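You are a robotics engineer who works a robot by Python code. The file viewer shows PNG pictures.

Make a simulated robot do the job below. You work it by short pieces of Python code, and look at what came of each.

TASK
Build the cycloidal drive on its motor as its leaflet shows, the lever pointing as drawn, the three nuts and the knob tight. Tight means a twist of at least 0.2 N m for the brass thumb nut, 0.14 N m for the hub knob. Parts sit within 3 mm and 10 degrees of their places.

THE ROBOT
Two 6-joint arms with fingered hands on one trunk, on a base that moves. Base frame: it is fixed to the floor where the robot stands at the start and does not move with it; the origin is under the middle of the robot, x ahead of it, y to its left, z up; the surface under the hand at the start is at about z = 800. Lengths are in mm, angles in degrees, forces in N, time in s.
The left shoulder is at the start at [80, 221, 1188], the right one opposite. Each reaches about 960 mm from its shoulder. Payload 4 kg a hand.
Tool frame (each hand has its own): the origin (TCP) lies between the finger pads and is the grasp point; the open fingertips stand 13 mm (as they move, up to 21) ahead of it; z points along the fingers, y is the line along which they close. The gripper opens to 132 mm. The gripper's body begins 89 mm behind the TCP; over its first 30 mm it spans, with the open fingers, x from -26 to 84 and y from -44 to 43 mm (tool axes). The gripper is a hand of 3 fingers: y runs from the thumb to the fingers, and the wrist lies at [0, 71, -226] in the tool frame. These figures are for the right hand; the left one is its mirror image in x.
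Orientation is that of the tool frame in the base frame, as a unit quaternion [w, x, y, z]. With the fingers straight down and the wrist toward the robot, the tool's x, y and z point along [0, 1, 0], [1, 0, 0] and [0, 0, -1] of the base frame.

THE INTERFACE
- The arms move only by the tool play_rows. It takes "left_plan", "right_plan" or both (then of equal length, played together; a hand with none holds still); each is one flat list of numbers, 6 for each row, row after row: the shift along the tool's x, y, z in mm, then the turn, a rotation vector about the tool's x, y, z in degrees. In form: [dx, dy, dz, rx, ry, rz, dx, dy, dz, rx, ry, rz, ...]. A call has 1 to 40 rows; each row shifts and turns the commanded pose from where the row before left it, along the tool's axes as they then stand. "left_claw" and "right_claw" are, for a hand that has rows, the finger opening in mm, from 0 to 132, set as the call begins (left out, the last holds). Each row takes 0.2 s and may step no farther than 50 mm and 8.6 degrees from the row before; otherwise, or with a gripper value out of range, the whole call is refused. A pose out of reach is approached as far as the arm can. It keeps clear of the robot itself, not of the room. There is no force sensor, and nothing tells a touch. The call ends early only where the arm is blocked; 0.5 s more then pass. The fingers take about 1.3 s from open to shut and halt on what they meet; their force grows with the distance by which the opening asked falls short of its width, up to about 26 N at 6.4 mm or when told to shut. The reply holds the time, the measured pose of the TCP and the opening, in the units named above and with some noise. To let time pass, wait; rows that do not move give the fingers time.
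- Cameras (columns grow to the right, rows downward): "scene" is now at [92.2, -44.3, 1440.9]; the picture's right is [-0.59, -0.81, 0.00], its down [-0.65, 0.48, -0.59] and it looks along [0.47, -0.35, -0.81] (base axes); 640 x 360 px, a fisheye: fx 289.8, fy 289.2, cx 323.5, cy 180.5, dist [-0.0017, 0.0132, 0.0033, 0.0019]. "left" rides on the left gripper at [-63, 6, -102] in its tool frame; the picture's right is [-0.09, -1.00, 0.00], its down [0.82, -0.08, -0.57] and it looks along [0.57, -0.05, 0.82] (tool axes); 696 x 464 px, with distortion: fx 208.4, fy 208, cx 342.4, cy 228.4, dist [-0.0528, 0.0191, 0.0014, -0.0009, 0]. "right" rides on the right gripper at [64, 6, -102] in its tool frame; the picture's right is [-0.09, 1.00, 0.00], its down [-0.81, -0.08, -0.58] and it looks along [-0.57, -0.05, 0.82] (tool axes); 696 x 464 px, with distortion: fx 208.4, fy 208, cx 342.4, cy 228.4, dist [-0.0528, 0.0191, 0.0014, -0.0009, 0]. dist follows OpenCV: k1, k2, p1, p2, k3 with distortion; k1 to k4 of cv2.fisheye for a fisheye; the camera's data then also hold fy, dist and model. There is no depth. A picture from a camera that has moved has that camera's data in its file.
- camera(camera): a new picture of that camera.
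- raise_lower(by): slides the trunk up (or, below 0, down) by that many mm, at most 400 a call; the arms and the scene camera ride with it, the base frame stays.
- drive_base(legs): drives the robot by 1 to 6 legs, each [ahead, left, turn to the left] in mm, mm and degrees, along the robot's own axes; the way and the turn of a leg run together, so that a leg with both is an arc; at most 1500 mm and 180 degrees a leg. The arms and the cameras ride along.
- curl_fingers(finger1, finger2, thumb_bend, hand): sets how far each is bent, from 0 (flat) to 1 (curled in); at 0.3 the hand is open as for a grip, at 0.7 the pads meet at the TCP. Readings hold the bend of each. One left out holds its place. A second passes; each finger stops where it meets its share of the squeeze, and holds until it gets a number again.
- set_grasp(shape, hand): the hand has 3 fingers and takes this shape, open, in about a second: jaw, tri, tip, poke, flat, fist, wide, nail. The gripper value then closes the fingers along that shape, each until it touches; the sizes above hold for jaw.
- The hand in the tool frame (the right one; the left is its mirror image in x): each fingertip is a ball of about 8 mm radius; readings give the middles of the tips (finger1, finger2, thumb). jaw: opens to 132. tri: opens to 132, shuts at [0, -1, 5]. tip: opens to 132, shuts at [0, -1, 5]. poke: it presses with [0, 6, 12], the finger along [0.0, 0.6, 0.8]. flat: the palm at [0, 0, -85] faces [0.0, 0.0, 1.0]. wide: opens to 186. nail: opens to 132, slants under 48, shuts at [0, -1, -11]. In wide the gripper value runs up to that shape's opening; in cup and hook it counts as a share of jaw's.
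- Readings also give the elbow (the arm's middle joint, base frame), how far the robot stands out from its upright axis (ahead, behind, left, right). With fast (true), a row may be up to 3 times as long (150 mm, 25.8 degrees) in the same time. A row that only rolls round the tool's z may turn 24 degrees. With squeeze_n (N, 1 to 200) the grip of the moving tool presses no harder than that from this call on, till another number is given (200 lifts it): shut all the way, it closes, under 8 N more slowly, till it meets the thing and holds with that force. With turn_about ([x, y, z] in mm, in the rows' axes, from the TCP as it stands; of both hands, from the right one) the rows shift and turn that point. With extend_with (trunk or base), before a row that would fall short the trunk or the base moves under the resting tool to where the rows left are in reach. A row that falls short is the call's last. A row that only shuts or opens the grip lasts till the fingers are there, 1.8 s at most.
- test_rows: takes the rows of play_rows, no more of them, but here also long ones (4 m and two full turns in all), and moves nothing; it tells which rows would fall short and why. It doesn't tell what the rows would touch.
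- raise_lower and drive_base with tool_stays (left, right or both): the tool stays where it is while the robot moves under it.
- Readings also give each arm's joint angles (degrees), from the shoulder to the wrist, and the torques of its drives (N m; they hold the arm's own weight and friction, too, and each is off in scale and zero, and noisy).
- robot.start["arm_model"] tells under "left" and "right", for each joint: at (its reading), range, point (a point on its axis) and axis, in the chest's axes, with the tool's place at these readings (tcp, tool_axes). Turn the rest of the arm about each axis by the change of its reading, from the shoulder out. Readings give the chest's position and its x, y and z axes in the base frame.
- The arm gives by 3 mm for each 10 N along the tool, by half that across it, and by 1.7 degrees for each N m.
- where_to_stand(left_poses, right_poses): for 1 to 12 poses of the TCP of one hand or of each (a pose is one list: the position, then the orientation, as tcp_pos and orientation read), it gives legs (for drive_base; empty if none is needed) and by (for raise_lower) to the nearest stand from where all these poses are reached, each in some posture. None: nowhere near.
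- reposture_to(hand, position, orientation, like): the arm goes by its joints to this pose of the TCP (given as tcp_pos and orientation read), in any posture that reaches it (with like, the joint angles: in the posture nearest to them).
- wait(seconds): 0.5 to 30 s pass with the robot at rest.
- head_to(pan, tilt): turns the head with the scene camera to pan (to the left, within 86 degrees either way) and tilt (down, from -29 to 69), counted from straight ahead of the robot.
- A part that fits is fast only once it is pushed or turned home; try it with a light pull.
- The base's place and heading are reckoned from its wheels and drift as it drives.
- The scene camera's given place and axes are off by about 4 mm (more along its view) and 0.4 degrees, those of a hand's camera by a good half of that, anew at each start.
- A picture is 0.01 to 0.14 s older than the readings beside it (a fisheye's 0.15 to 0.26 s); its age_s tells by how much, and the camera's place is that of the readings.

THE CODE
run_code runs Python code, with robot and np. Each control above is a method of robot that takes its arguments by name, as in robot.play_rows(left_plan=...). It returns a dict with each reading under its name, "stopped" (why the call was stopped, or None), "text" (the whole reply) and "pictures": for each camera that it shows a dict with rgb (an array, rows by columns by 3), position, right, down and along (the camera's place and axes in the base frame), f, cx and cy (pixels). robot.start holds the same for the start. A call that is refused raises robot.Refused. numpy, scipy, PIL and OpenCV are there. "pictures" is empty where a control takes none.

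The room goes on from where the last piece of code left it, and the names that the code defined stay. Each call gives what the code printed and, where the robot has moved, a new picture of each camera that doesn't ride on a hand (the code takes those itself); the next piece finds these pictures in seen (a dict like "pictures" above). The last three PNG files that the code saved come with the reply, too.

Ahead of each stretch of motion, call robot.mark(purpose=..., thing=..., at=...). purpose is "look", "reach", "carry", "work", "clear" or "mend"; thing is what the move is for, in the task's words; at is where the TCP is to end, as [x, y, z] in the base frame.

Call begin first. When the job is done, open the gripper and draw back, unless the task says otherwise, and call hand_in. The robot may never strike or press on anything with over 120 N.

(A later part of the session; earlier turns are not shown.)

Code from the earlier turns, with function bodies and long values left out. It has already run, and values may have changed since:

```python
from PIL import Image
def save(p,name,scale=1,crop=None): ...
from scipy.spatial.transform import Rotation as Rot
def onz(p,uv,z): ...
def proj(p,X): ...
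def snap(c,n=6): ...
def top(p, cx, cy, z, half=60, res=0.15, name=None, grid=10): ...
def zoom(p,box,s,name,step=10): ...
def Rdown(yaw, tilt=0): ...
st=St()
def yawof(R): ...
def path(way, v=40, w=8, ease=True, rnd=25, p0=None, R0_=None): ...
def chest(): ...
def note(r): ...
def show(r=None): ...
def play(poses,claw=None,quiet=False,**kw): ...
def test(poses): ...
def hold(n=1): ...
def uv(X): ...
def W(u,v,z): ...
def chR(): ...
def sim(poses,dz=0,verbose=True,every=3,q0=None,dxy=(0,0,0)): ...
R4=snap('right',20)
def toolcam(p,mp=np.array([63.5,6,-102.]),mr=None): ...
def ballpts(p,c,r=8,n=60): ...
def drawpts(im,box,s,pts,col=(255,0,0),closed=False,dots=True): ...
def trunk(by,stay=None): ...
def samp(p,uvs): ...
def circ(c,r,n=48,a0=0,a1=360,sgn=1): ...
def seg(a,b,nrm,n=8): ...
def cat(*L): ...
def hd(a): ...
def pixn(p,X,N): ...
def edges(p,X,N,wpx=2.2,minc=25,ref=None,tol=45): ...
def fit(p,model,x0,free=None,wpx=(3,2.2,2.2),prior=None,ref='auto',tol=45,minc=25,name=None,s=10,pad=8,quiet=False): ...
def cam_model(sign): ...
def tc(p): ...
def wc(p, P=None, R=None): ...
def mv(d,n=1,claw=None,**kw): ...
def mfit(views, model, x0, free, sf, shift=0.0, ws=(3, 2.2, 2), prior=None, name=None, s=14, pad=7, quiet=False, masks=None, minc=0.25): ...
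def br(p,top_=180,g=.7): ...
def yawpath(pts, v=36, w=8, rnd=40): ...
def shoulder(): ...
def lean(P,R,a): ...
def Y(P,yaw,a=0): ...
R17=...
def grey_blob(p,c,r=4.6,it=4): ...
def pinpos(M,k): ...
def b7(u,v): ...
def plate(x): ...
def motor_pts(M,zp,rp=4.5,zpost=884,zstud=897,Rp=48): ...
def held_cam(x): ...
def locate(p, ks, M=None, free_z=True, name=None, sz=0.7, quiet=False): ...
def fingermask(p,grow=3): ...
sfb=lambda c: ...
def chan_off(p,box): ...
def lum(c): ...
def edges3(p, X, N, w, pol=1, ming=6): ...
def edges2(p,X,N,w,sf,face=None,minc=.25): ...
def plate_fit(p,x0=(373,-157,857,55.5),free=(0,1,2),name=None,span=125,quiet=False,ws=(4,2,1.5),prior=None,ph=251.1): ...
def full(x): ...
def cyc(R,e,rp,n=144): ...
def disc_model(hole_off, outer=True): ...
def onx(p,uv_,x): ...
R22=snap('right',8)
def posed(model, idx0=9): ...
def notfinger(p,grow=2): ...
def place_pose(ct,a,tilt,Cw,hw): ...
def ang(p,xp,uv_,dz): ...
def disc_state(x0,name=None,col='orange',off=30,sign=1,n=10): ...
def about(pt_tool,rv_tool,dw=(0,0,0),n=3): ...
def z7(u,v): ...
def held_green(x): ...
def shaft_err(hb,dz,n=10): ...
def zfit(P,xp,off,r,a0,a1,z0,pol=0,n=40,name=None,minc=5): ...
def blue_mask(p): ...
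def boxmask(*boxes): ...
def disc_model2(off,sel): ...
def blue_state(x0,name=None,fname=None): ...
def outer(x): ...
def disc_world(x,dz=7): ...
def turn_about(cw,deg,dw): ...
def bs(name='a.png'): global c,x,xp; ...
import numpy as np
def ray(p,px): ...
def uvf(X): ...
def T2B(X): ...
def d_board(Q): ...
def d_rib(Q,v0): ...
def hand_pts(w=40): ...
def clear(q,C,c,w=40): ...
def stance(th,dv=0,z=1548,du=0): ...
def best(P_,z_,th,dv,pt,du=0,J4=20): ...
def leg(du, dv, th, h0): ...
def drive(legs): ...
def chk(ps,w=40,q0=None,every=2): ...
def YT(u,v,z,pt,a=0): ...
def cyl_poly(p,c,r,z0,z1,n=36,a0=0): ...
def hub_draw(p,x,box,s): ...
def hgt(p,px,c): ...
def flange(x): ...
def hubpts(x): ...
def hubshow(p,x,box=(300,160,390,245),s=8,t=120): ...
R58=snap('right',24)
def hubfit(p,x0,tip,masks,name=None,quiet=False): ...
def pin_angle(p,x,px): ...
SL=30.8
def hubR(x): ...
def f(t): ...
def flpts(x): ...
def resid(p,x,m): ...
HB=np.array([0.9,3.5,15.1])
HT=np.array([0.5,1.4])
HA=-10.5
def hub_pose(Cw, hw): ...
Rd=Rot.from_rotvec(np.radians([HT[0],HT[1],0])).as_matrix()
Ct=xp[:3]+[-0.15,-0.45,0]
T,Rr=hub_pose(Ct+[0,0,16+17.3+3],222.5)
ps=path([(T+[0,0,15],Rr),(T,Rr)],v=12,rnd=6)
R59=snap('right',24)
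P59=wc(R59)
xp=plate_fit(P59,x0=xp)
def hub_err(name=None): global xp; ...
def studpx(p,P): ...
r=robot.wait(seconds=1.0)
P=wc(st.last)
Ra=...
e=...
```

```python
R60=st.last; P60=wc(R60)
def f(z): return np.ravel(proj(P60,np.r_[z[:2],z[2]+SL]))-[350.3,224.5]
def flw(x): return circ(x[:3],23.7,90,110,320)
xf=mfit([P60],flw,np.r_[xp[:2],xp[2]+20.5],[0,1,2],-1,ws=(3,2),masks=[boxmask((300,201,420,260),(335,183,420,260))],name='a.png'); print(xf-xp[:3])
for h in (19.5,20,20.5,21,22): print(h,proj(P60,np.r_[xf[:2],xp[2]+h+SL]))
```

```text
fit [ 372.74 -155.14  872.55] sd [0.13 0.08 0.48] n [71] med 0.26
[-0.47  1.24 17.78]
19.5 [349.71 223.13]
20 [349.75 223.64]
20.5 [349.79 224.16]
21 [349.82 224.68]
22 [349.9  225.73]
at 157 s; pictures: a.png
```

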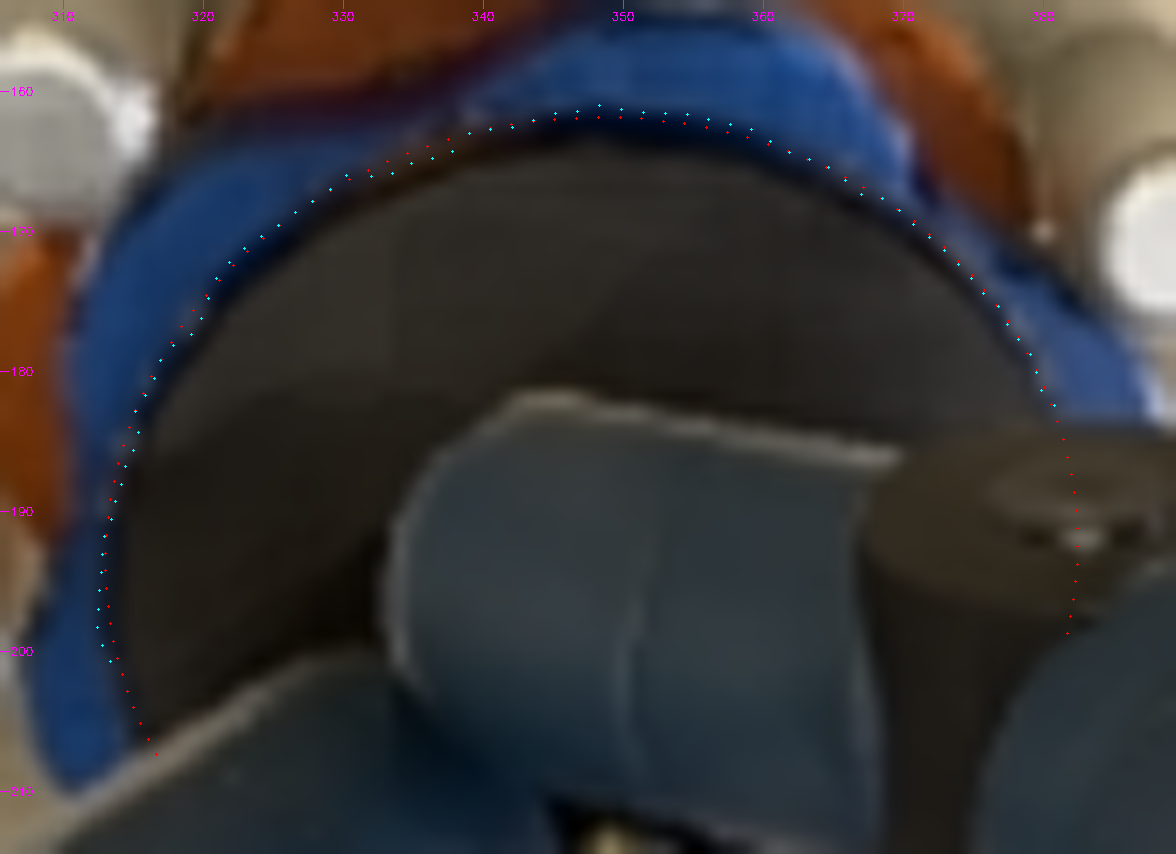

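```python
robot.mark(purpose='clear',thing='hub',at=(st.p+[0,0,45]).tolist())
play([(st.p+[0,0.8,1.5],st.R),(st.p+[0,0.8,2.0],st.R)],claw=36)
R61=snap('right',20); P61=wc(R61); xp=plate_fit(P61,x0=xp); zoom(br(R61,220,.8),(270,115,420,260),8,'a.png')
def flange_w(x):
    d=P61['position']-x[:3]; a=np.degrees(np.arctan2(d[1],d[0]))
    return cat(circ(x[:3],23.7,40,a+95,a+265),circ(x[:3]-[0,0,3.8],23.7,40,a-75,a+75))
xf=mfit([P61],flange_w,np.r_[xp[:2],xp[2]+20.5],[0,1,2],-1,ws=(3,2),masks=[notfinger(R61)]); print(xf-xp[:3])
for k in ('R17','R18','R21','R22','R23','R24','R27','R30','R36','R38','R48','R11','R14','R15','R16','R4'):
    p=globals()[k]; print(k,np.ravel(proj(p,np.array([241,-333,806.]))).round(),np.linalg.norm(p['position']-[241,-333,806.]).round())
```

```text
t 157.6 stop None tcp [ 376.1 -160.8  897.1] d [ 0.6 -2.9 -4. ] drot [ 0.04  0.08 -0.67] yaw 121.3 w 35.3 q [-63.0, 14.7, 0.0, 70.0, -38.4, -93.5, -75.0] tau [0.67, 13.85, 0.47, 5.95, -0.49, -0.2, -0.01] chest [-2.7, -204.4, 1547.0]
fit [ 373.94 -154.96  856.28   55.  ] sd [0.03 0.03 0.09] n [149] med 0.19
fit [ 373.27 -153.54  876.71] sd [0.26 0.27 0.54] n [14] med 0.36
[-0.67  1.41 20.43]
R17 [ 64. 102.] 291.0
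R18 [ 83. 115.] 283.0
R21 [ 66. 115.] 277.0
R22 [80. 76.] 276.0
R23 [429. 323.] 289.0
R24 [440. 344.] 277.0
R27 [  45. -945.] 254.0
R30 [  -96. -1379.] 246.0
R36 [ -160. -1849.] 251.0
R38 [ -354. -2616.] 242.0
R48 [  36. -138.] 277.0
R11 [244. 281.] 214.0
R14 [240. 296.] 205.0
R15 [241. 295.] 206.0
R16 [250. 272.] 219.0
R4 [411. 333.] 526.0
at 158 s; pictures: scene, a.png
```

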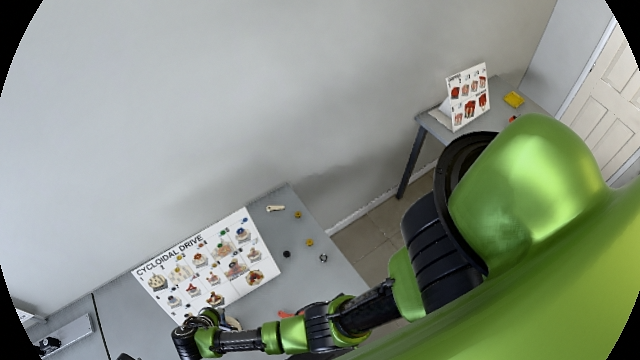

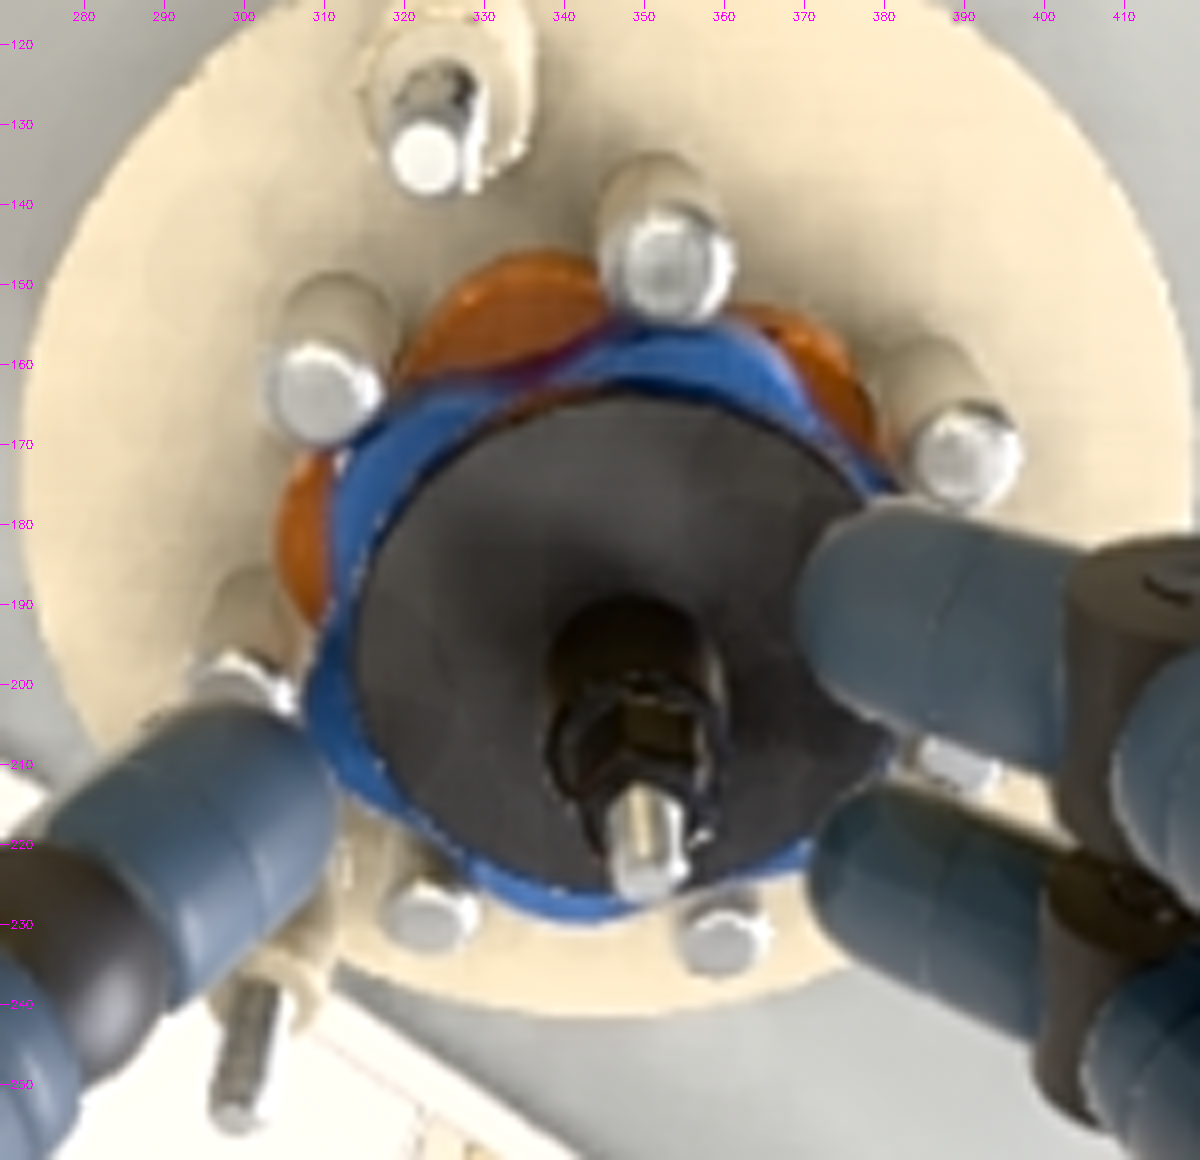

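```python
xf=mfit([P61],flange_w,xf,[0,1,2],-1,ws=(2,1.5),masks=[boxmask((368,175,420,260),(290,203,312,260),(343,212,357,230))],name='c.png'); print(xf-xp[:3])
ims=[top(p,241,-333,807,half=70,res=0.2,grid=10) for p in (R17,R22)]
Image.fromarray(np.hstack(ims)).save('a.png')
ims=[zoom(br(R17,230,1),(0,30,150,180),5,None),zoom(br(R4,230,1),(380,305,445,370),11,None)]
H=max(i.shape[0] for i in ims); Image.fromarray(np.hstack([np.pad(i,((0,H-i.shape[0]),(0,0),(0,0))) for i in ims])).save('b.png')
```

```text
fit [ 373.31 -153.79  876.65] sd [0.1  0.06 0.22] n [53] med 0.21
[-0.63  1.16 20.36]
at 158 s; pictures: c.png, a.png, b.png
```

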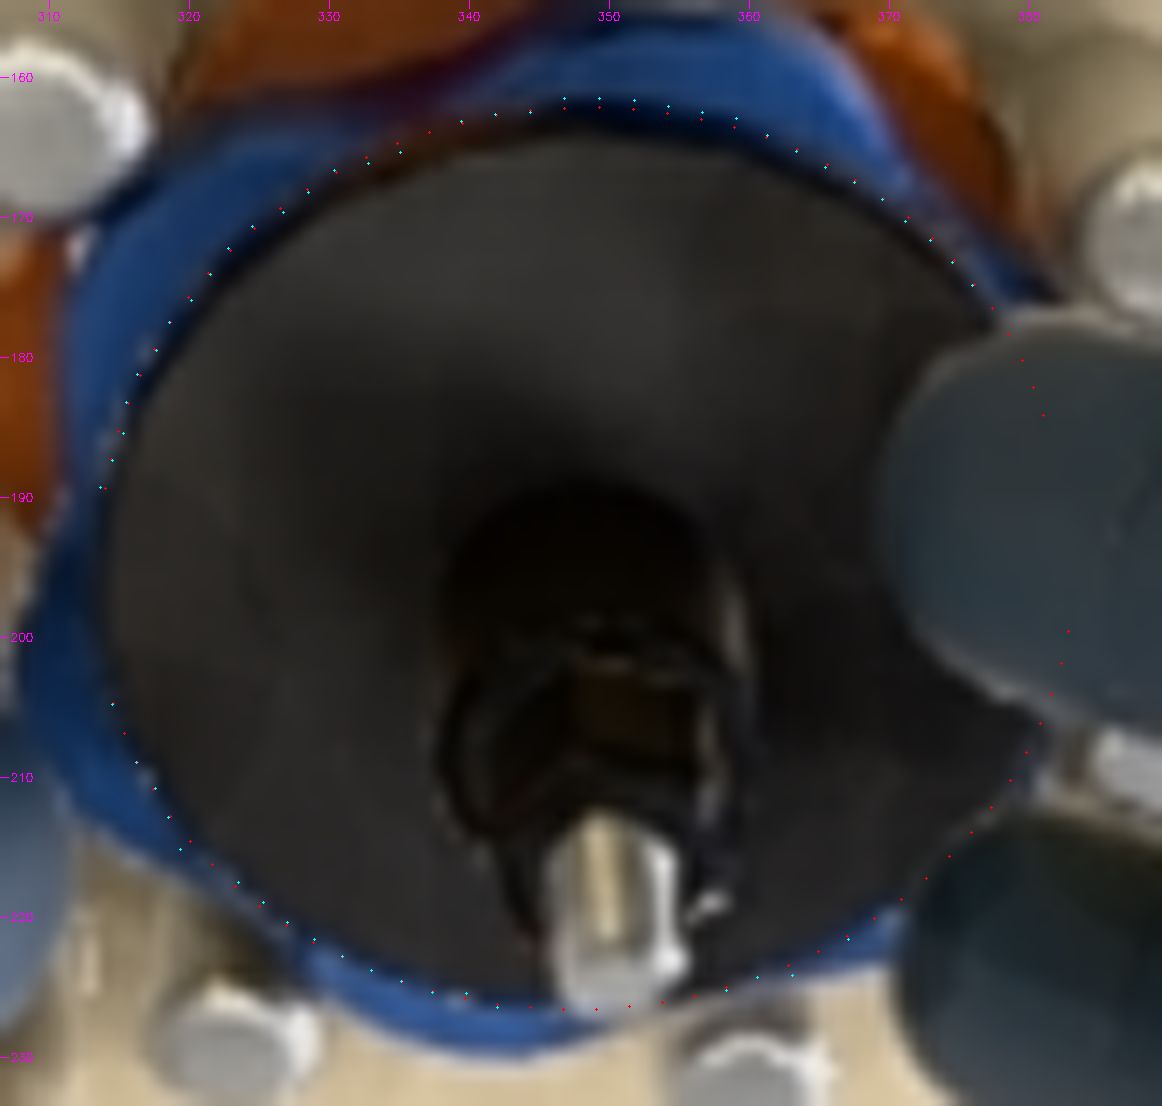

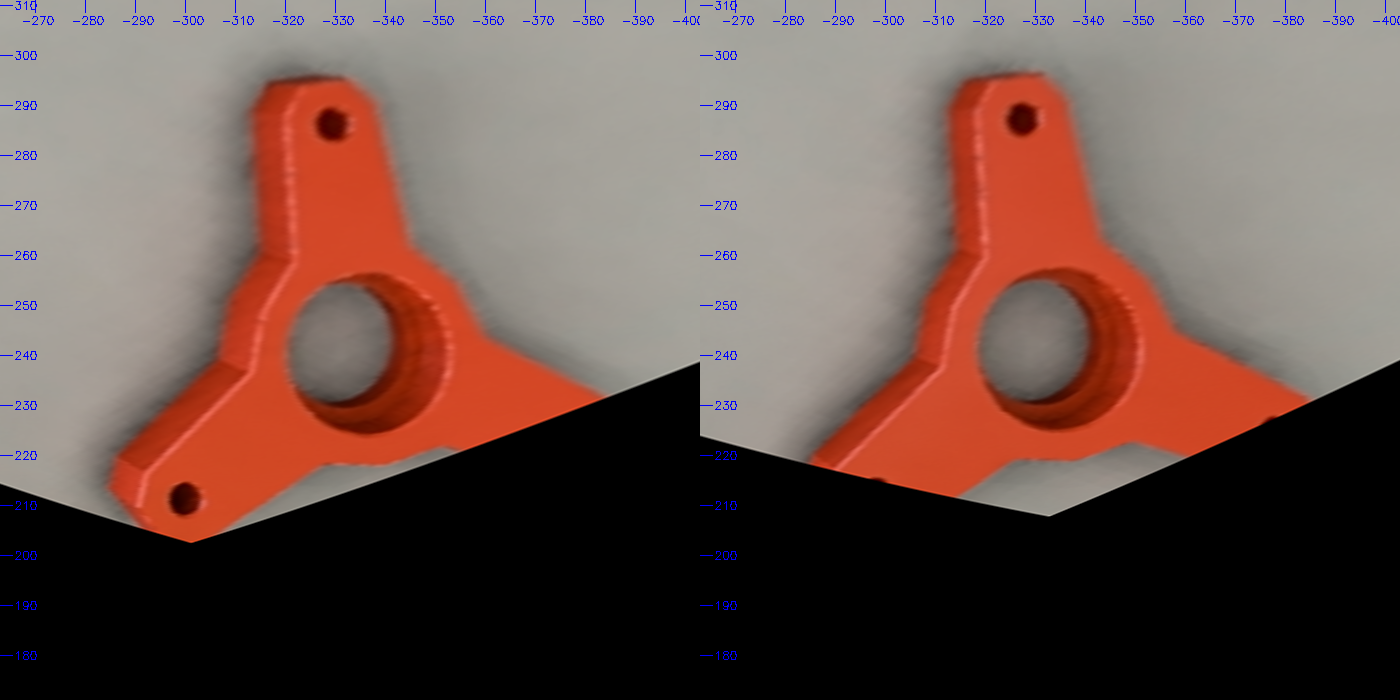

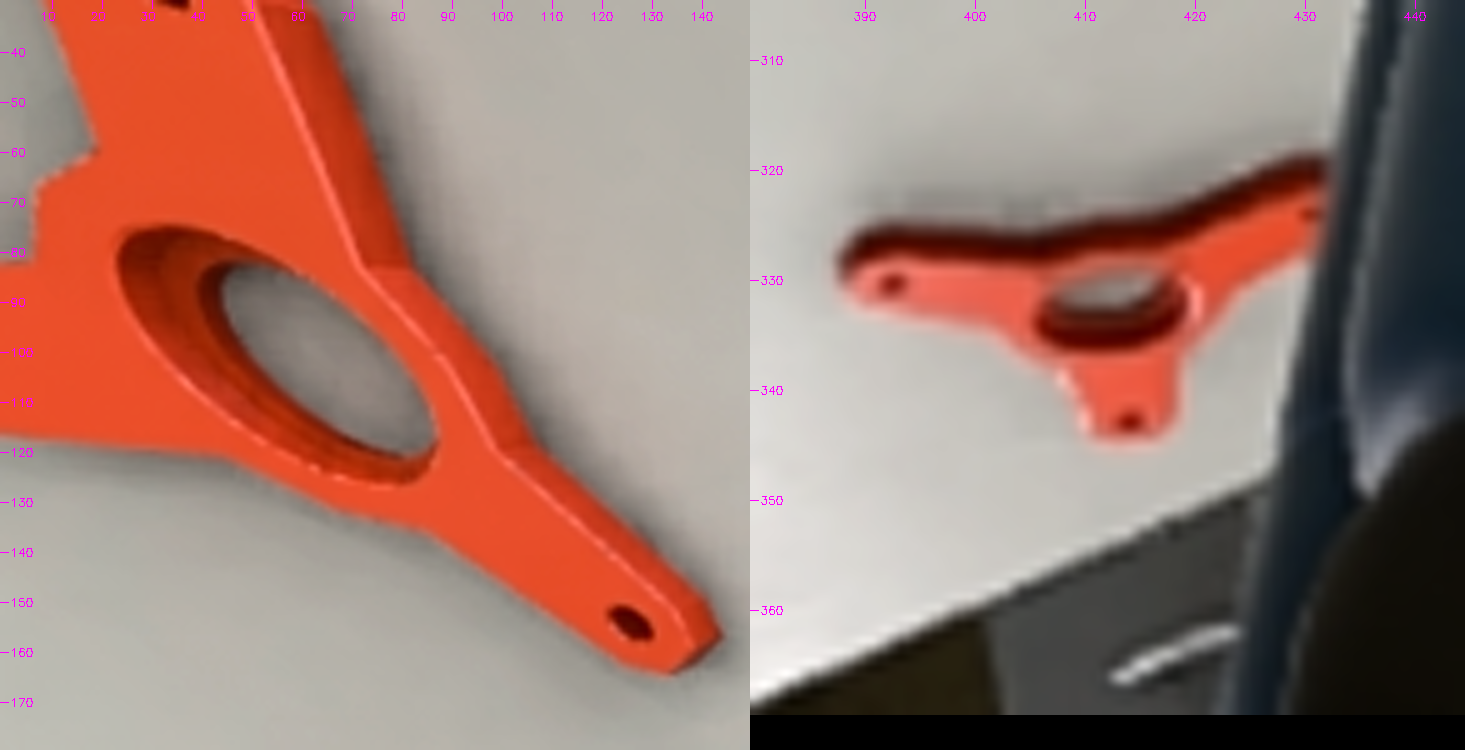

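```python
st.xp=np.array([373.6,-154.8,856.3,55]); st.C,st.c=chR(),chest()
CV=np.array([240.5,-332.5,0.])
for psi in (189.4,69.4):
    Pg=CV-16*hd(psi)
    ps=path([Y(st.p+[0,0,32],122+(psi-122)*.05),Y(W(365,-150,925),(122+psi)/2),Y(Pg+[0,0,875],psi-(psi-122)*.1),Y(Pg+[0,0,842],psi)],v=30,w=8,rnd=20)
    print(psi,len(ps)); sim(ps+[Y(Pg+[0,0,813],psi)]); print(test(ps+[Y(Pg+[0,0,813],psi)])[:300])
```

```text
189.4 11
0 [406. -34. 916.] 124 [-63.  15.  73. -39. -95. -79.] err 0.0 jump 4
3 [383. -99. 929.] 142 [-62.   0.  93. -40. -88. -98.] err 0.0 jump 6
6 [ 359. -177.  909.] 164 [ -58.  -16.  105.  -35.  -68. -117.] err 0.0 jump 8
9 [ 346. -235.  856.] 186 [ -47.  -24.  102.  -21.  -42. -146.] err 0.0 jump 10
11 [ 346. -235.  813.] 189 [ -46.  -22.   93.  -21.  -34. -147.] err 0.0 jump 6
every row is in reach
right fingertips at the last pose, as now bent (base frame): [[232.0, -347.0, 806.0], [228.0, -324.0, 806.0], [282.0, -327.0, 807.0]]
69.4 12
0 [406. -34. 915.] 121 [-63.  15.  72. -39. -97. -76.] err 0.0 jump 3
3 [384. -97. 929.] 106 [ -61.    7.   85.  -37. -109.  -70.] err 0.0 jump 4
6 [ 357. -175.  913.] 91 [ -57.   -3.   94.  -33. -115.  -59.] err 0.0 jump 4
9 [ 334. -249.  879.] 76 [ -51.  -11.   96.  -28. -114.  -48.] err 0.0 jump 4
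12 [ 331. -258.  813.] 69 [ -49.   -9.   82.  -24. -106.  -38.] err 0.0 jump 7
every row is in reach
right fingertips at the last pose, as now bent (base frame): [[232.0, -320.0, 806.0], [254.0, -329.0, 806.0], [224.0, -374.0, 807.0]]
at 158 s; pictures: scene
```

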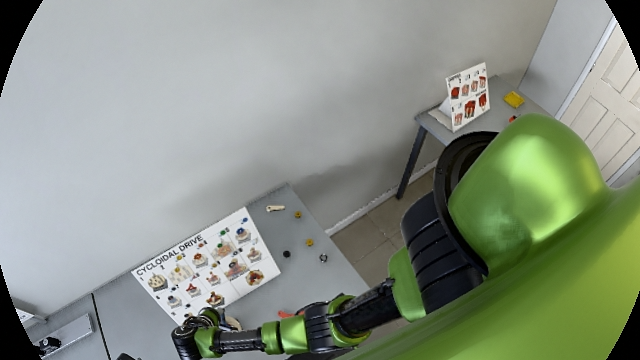

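```python
psi=189.4; Pg=CV-16*hd(psi)
ps=path([Y(st.p+[0,0,38],124),Y(W(368,-150,930),155),Y(Pg+[0,0,875],183),Y(Pg+[0,0,842],psi)],v=30,w=8,rnd=14)
print([uv(p[0]) for p in ps[:4]])
play(ps[:2],quiet=True)
robot.mark(purpose='reach',thing='red cover',at=(Pg+[0,0,814]).tolist())
play(ps[2:],claw=92)
R62=snap('right',14); P62=wc(R62); top(P62,CV[0],CV[1],807.5,half=70,res=0.12,grid=10,name='a.png'); save(br(R62,230,1),'b.png',2)
```

```text
[array([406., -34., 916.]), array([404., -41., 938.]), array([395., -69., 936.]), array([385., -97., 934.])]
t 161.7 stop None tcp [ 255.9 -330.9  839.1] d [-0.4 -1.  -2.9] drot [-0.09  0.07 -0.73] yaw 188.7 w 92.9 q [-46.2, -23.7, 0.0, 99.0, -20.3, -38.8, -148.5] tau [0.28, 1.19, 0.44, 5.79, -0.2, 0.27, 0.05] chest [-4.1, -206.0, 1547.5]
at 162 s; pictures: scene, a.png, b.png
```

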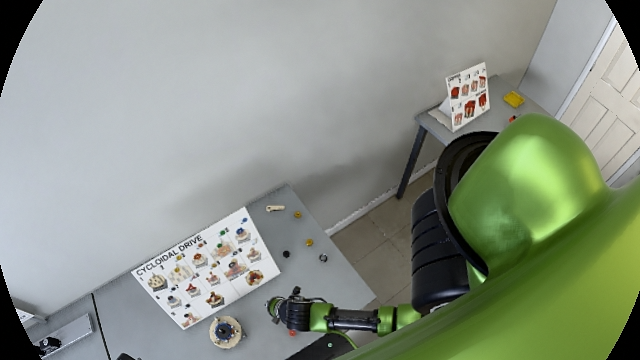

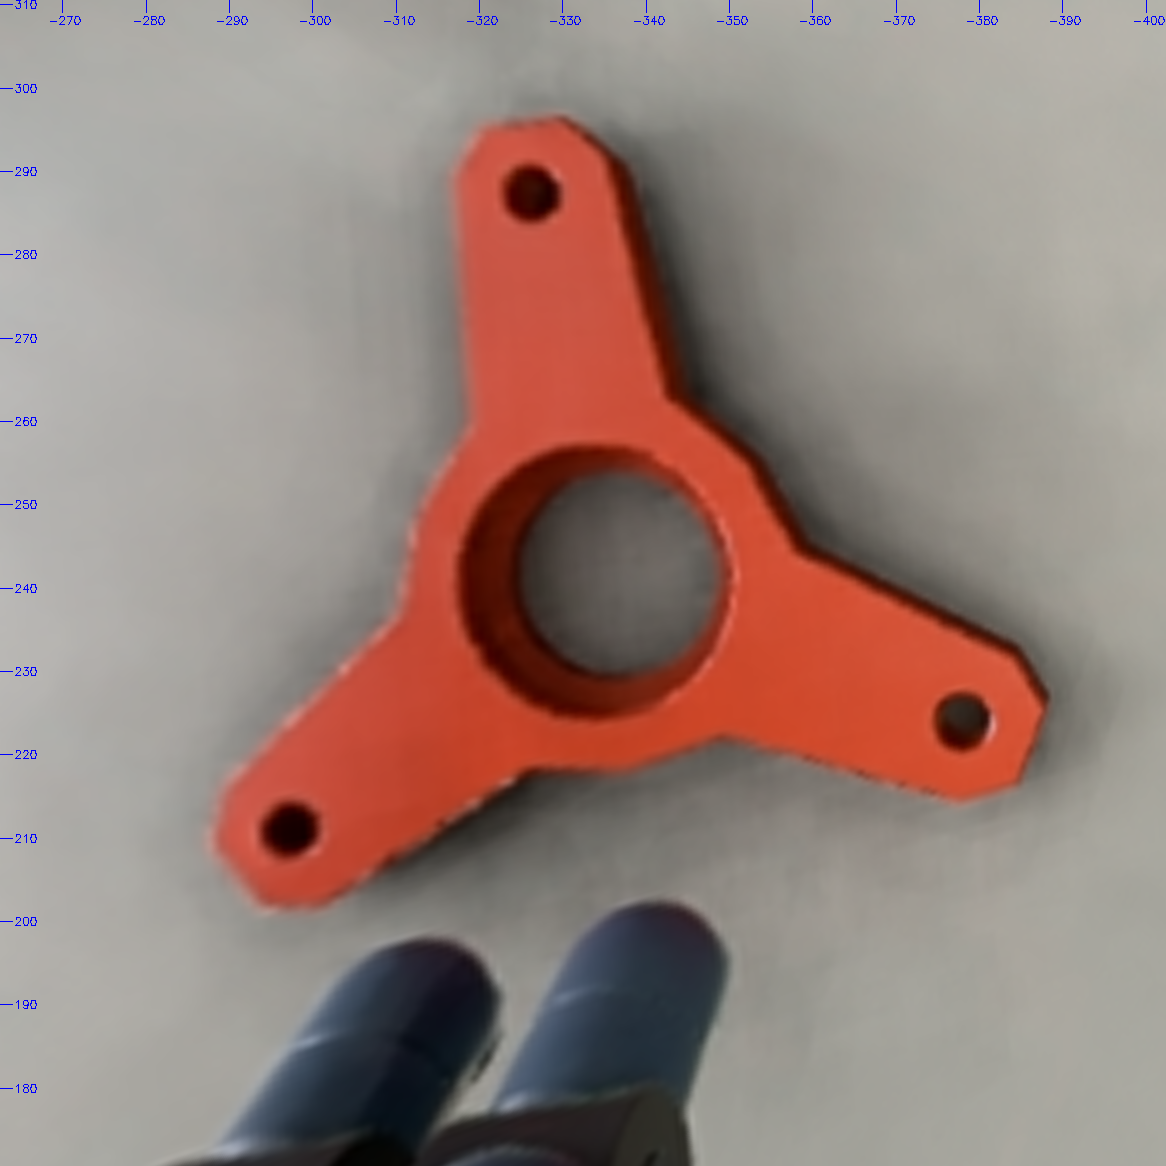

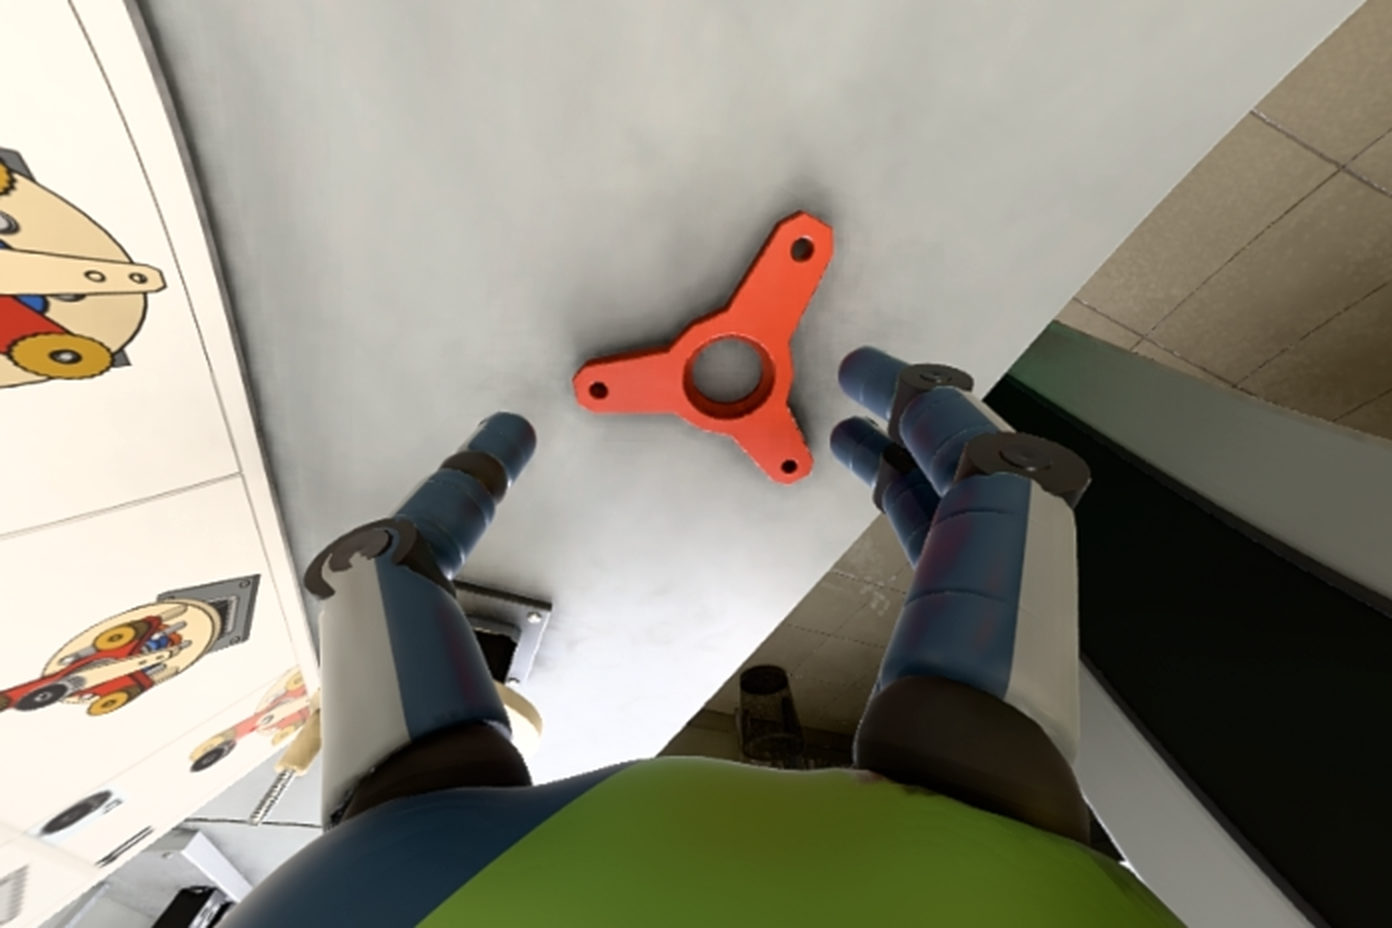

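```python
def cover_model(x):
    # centre xyz, arm heading, hole circle, hole r, pocket r
    return cat(*[circ(x[:3]+x[4]*hd(x[3]+120*k),x[5],18,sgn=-1) for k in range(3)],circ(x[:3],x[6],48,sgn=-1))
xc=mfit([P62],cover_model,np.r_[240.8,-333.9,808.5,9.2,47,3.3,16.2],[0,1,2,3,5,6],-1,ws=(3,2,1.5),name='a.png')
zoom(br(R62,230,1),(110,355,175,420),14,'b.png',step=5)
```

```text
fit [ 240.98 -333.3   809.54   11.58   47.      4.79   18.55] sd [0.21 0.34 0.57 0.26 0.17 0.19] n [15] med 0.17
at 162 s; pictures: a.png, b.png
```

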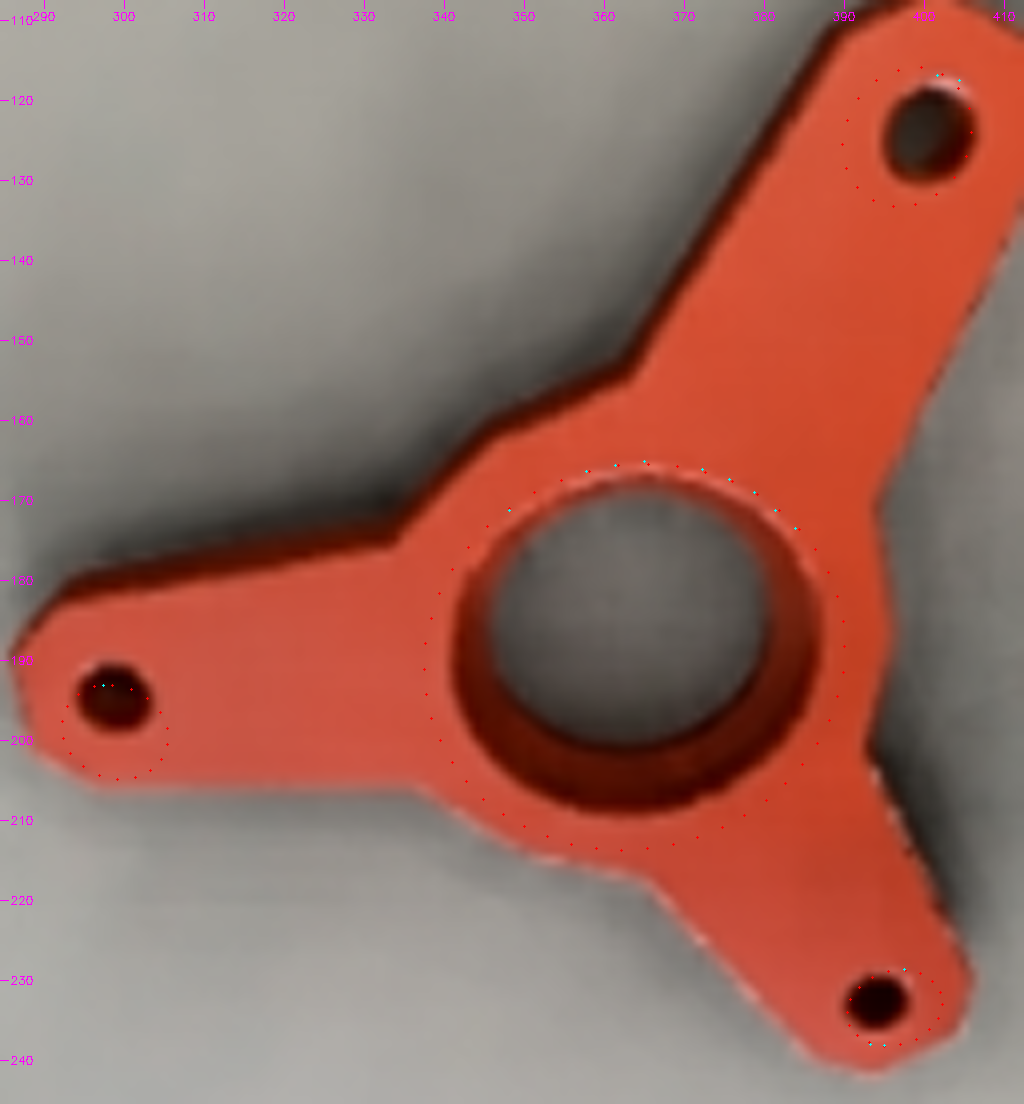

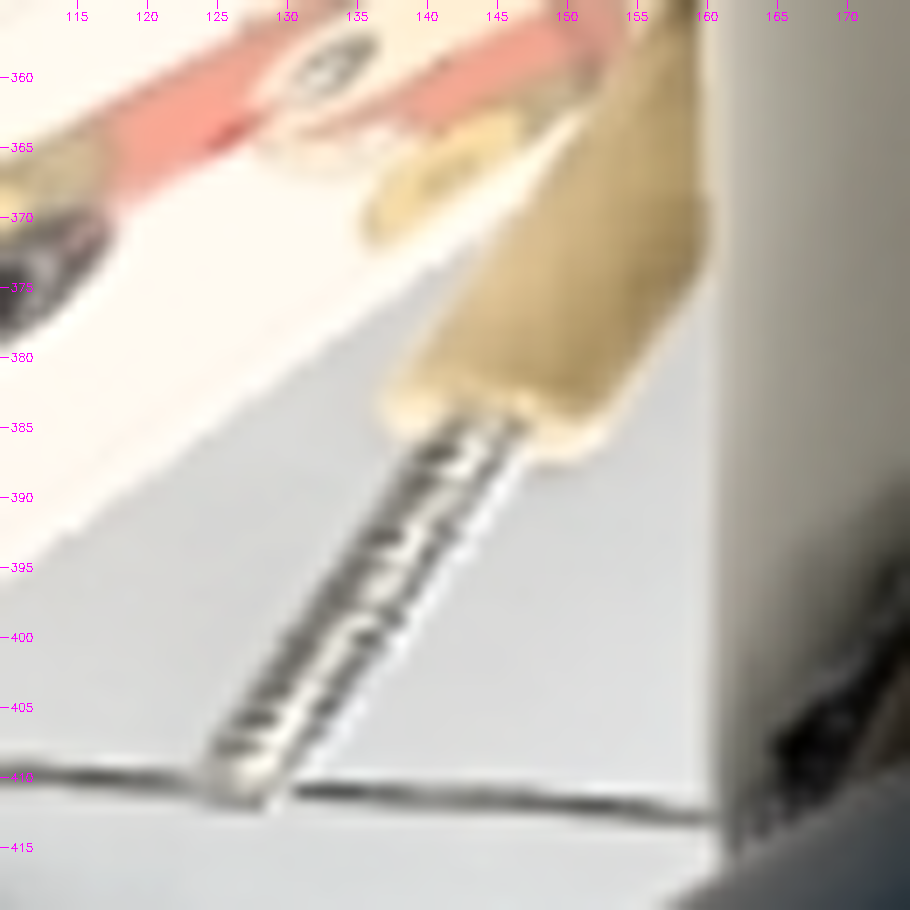

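```python
xc=mfit([P62],cover_model,np.r_[240.8,-333.9,808.5,9.2,47,3.3,16.2],[0,1,2,3,5,6],1,ws=(3,2,1.5),name='a.png')
# thickness: lip's lower edge and the side wall
for z in (800.5,802,803): print(z,[ (onz(P62,px,z)-xc[:3]).round(1) for px in ((345.5,186),(380.7,185),(363,200.6),(364,168.7))])
print([ (onz(P62,px,xc[2])-xc[:3]).round(1) for px in ((286.3,191),(288.5,200.5),(395.7,187),(393.7,171),(392.8,201))])
for z in (801,802,803): print(z,(onz(P62,(333,172.3),z)-onz(P62,(333.7,175.7),xc[2])).round(1))
```

```text
fit [ 240.83 -333.92  807.9     9.22   47.      3.38   16.4 ] sd [0.03 0.05 0.11 0.05 0.03 0.03] n [102] med 0.11
800.5 [array([12.9,  1.5, -7.4]), array([-13.1,  -1.3,  -7.4]), array([-1.6, 12.6, -7.4]), array([  0.9, -12.6,  -7.4])]
802 [array([13. ,  0.8, -5.9]), array([-12.7,  -1.9,  -5.9]), array([-1.4, 11.8, -5.9]), array([  1.1, -13.1,  -5.9])]
803 [array([13. ,  0.4, -4.9]), array([-12.5,  -2.3,  -4.9]), array([-1.2, 11.3, -4.9]), array([  1.2, -13.5,  -4.9])]
[array([55.2,  5. ,  0. ]), array([54.2, 12.5,  0. ]), array([-22.3,  -3.6,   0. ]), array([-18.4, -15.1,   0. ]), array([-22.5,   7.5,   0. ])]
801 [ 0.7  0.1 -6.9]
802 [ 0.7 -0.2 -5.9]
803 [ 0.7 -0.6 -4.9]
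at 162 s; pictures: a.png
```

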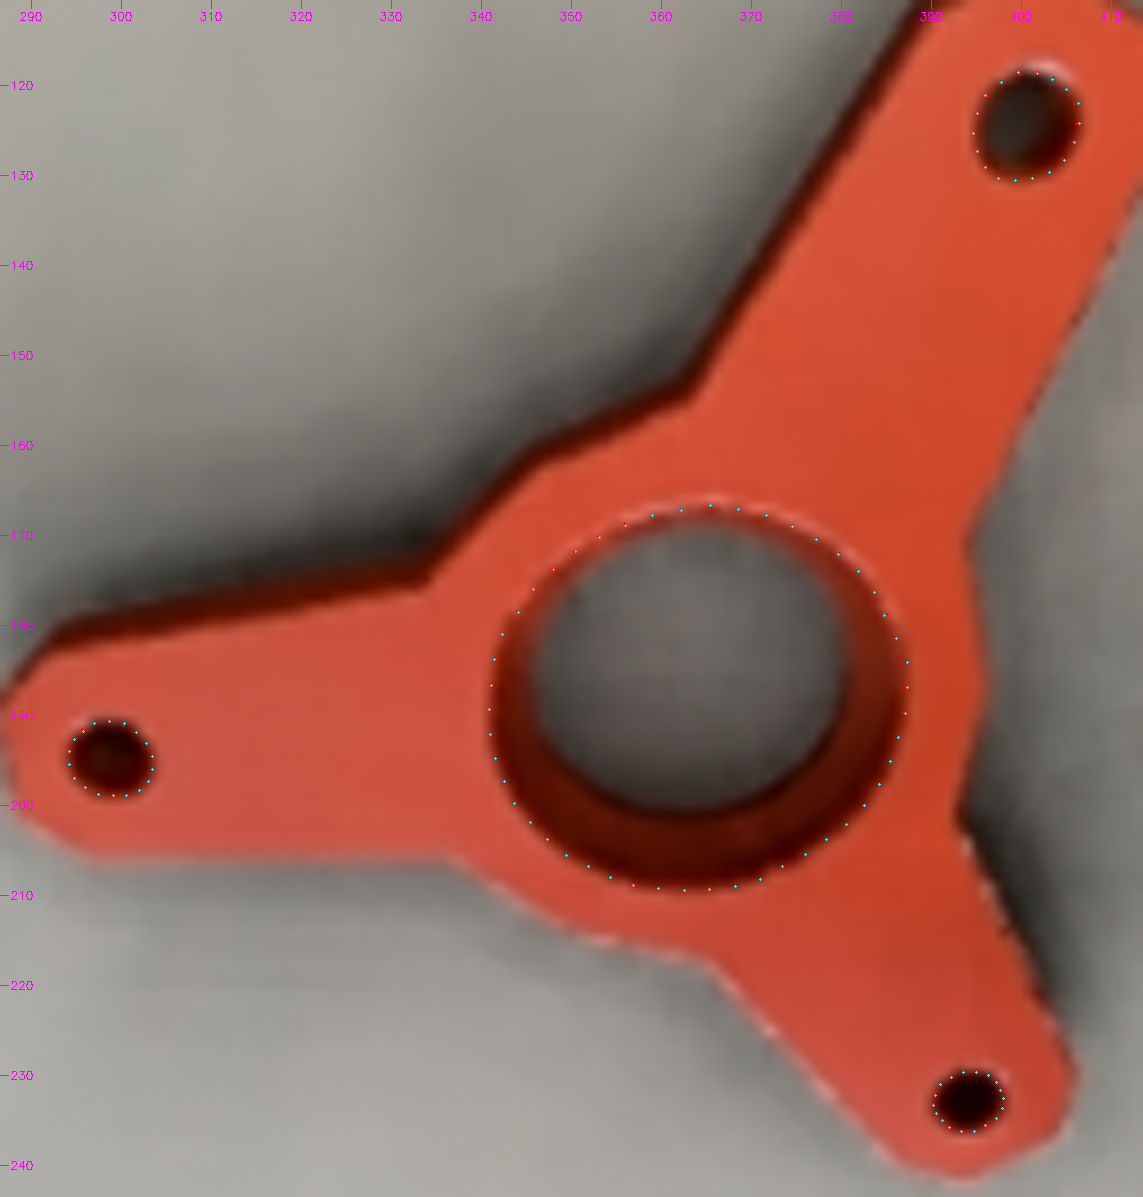

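```python
Rg=Rdown(189.2); Pg=np.r_[xc[:2],0]-17.3*Rg[:,1]
play(path([(Pg+[0,0,824],Rg),(Pg+[0,0,815.4],Rg)],v=8))
CX=np.r_[47,3.38,16.4]
R63=snap('right',8); x=mfit([tc(R63)],cover_model,np.r_[0,17.3,8.3,-90,CX],[0,1,2,3],1,ws=(4,2.5,2))
if abs(x[0])>.9 or abs(x[1]-17.3)>2: mv(st.R@[x[0],x[1]-17.3,0],1,quiet=True)
play(hold(1),claw=0,squeeze_n=10); print(st.r['right_fingertips'])
R64=snap('right',6)
robot.mark(purpose='carry',thing='red cover',at=[390,-160,896])
play(path([(st.p+[0,0,22],st.R)],v=8))
R65=snap('right',14); print(st.r['right_fingertips'])
CVM=posed(cover_model,7)
x65=mfit([tc(R65)],CVM,np.r_[0,15,10,-90,CX,-3,0],[0,1,2,3,7,8],1,ws=(5,3,2),name='b.png')
Image.fromarray(np.hstack([zoom(br(p,200),(250,120,440,270),4,None) for p in (R64,R65)])).save('a.png')
```

```text
t 163.0 stop None tcp [ 258.6 -333.2  813.6] d [ 0.7 -2.  -1.8] drot [-0.09  0.07 -0.53] yaw 188.7 w 92.9 q [-45.3, -22.0, 0.0, 93.2, -21.5, -34.7, -147.3] tau [1.04, 1.44, 0.52, 5.43, -0.18, 0.39, 0.0] chest [-4.1, -206.0, 1547.5]
fit [ -1.13  17.89   8.09 -89.84  47.     3.38  16.4 ] sd [0.05 0.03 0.08 0.05] n [102] med 0.13
t 165.3 stop None tcp [ 255.6 -331.4  814.7] d [-1.5 -1.3 -0.7] drot [-0.09  0.07 -0.53] yaw 188.7 w 70.2 q [-45.8, -22.1, 0.0, 93.2, -21.9, -34.8, -146.6] tau [0.18, 0.38, 0.4, 5.51, -0.24, 0.34, 0.02] chest [-4.4, -206.0, 1547.5]
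[[12.4, 44.7, 5.3], [-12.5, 44.3, 4.6], [0.0, -43.6, 4.1]]
t 166.6 stop None tcp [ 257.  -331.2  836.5] d [-0.1 -1.1 -0.9] drot [-0.09  0.07 -0.53] yaw 188.7 w 61.7 q [-46.0, -23.3, 0.0, 97.9, -20.4, -38.2, -148.4] tau [0.18, 1.48, 0.57, 6.23, -0.25, 0.24, 0.02] chest [-4.3, -206.0, 1547.5]
[[11.9, 39.8, 5.9], [-11.6, 39.4, 5.1], [0.1, -38.5, 3.8]]
fit [  0.35  12.1    9.75 -90.17  47.     3.38  16.4   -4.06  -0.3 ] sd [0.08 0.04 0.15 0.08 0.28 0.23] n [92] med 0.13
at 167 s; pictures: scene, b.png, a.png
```

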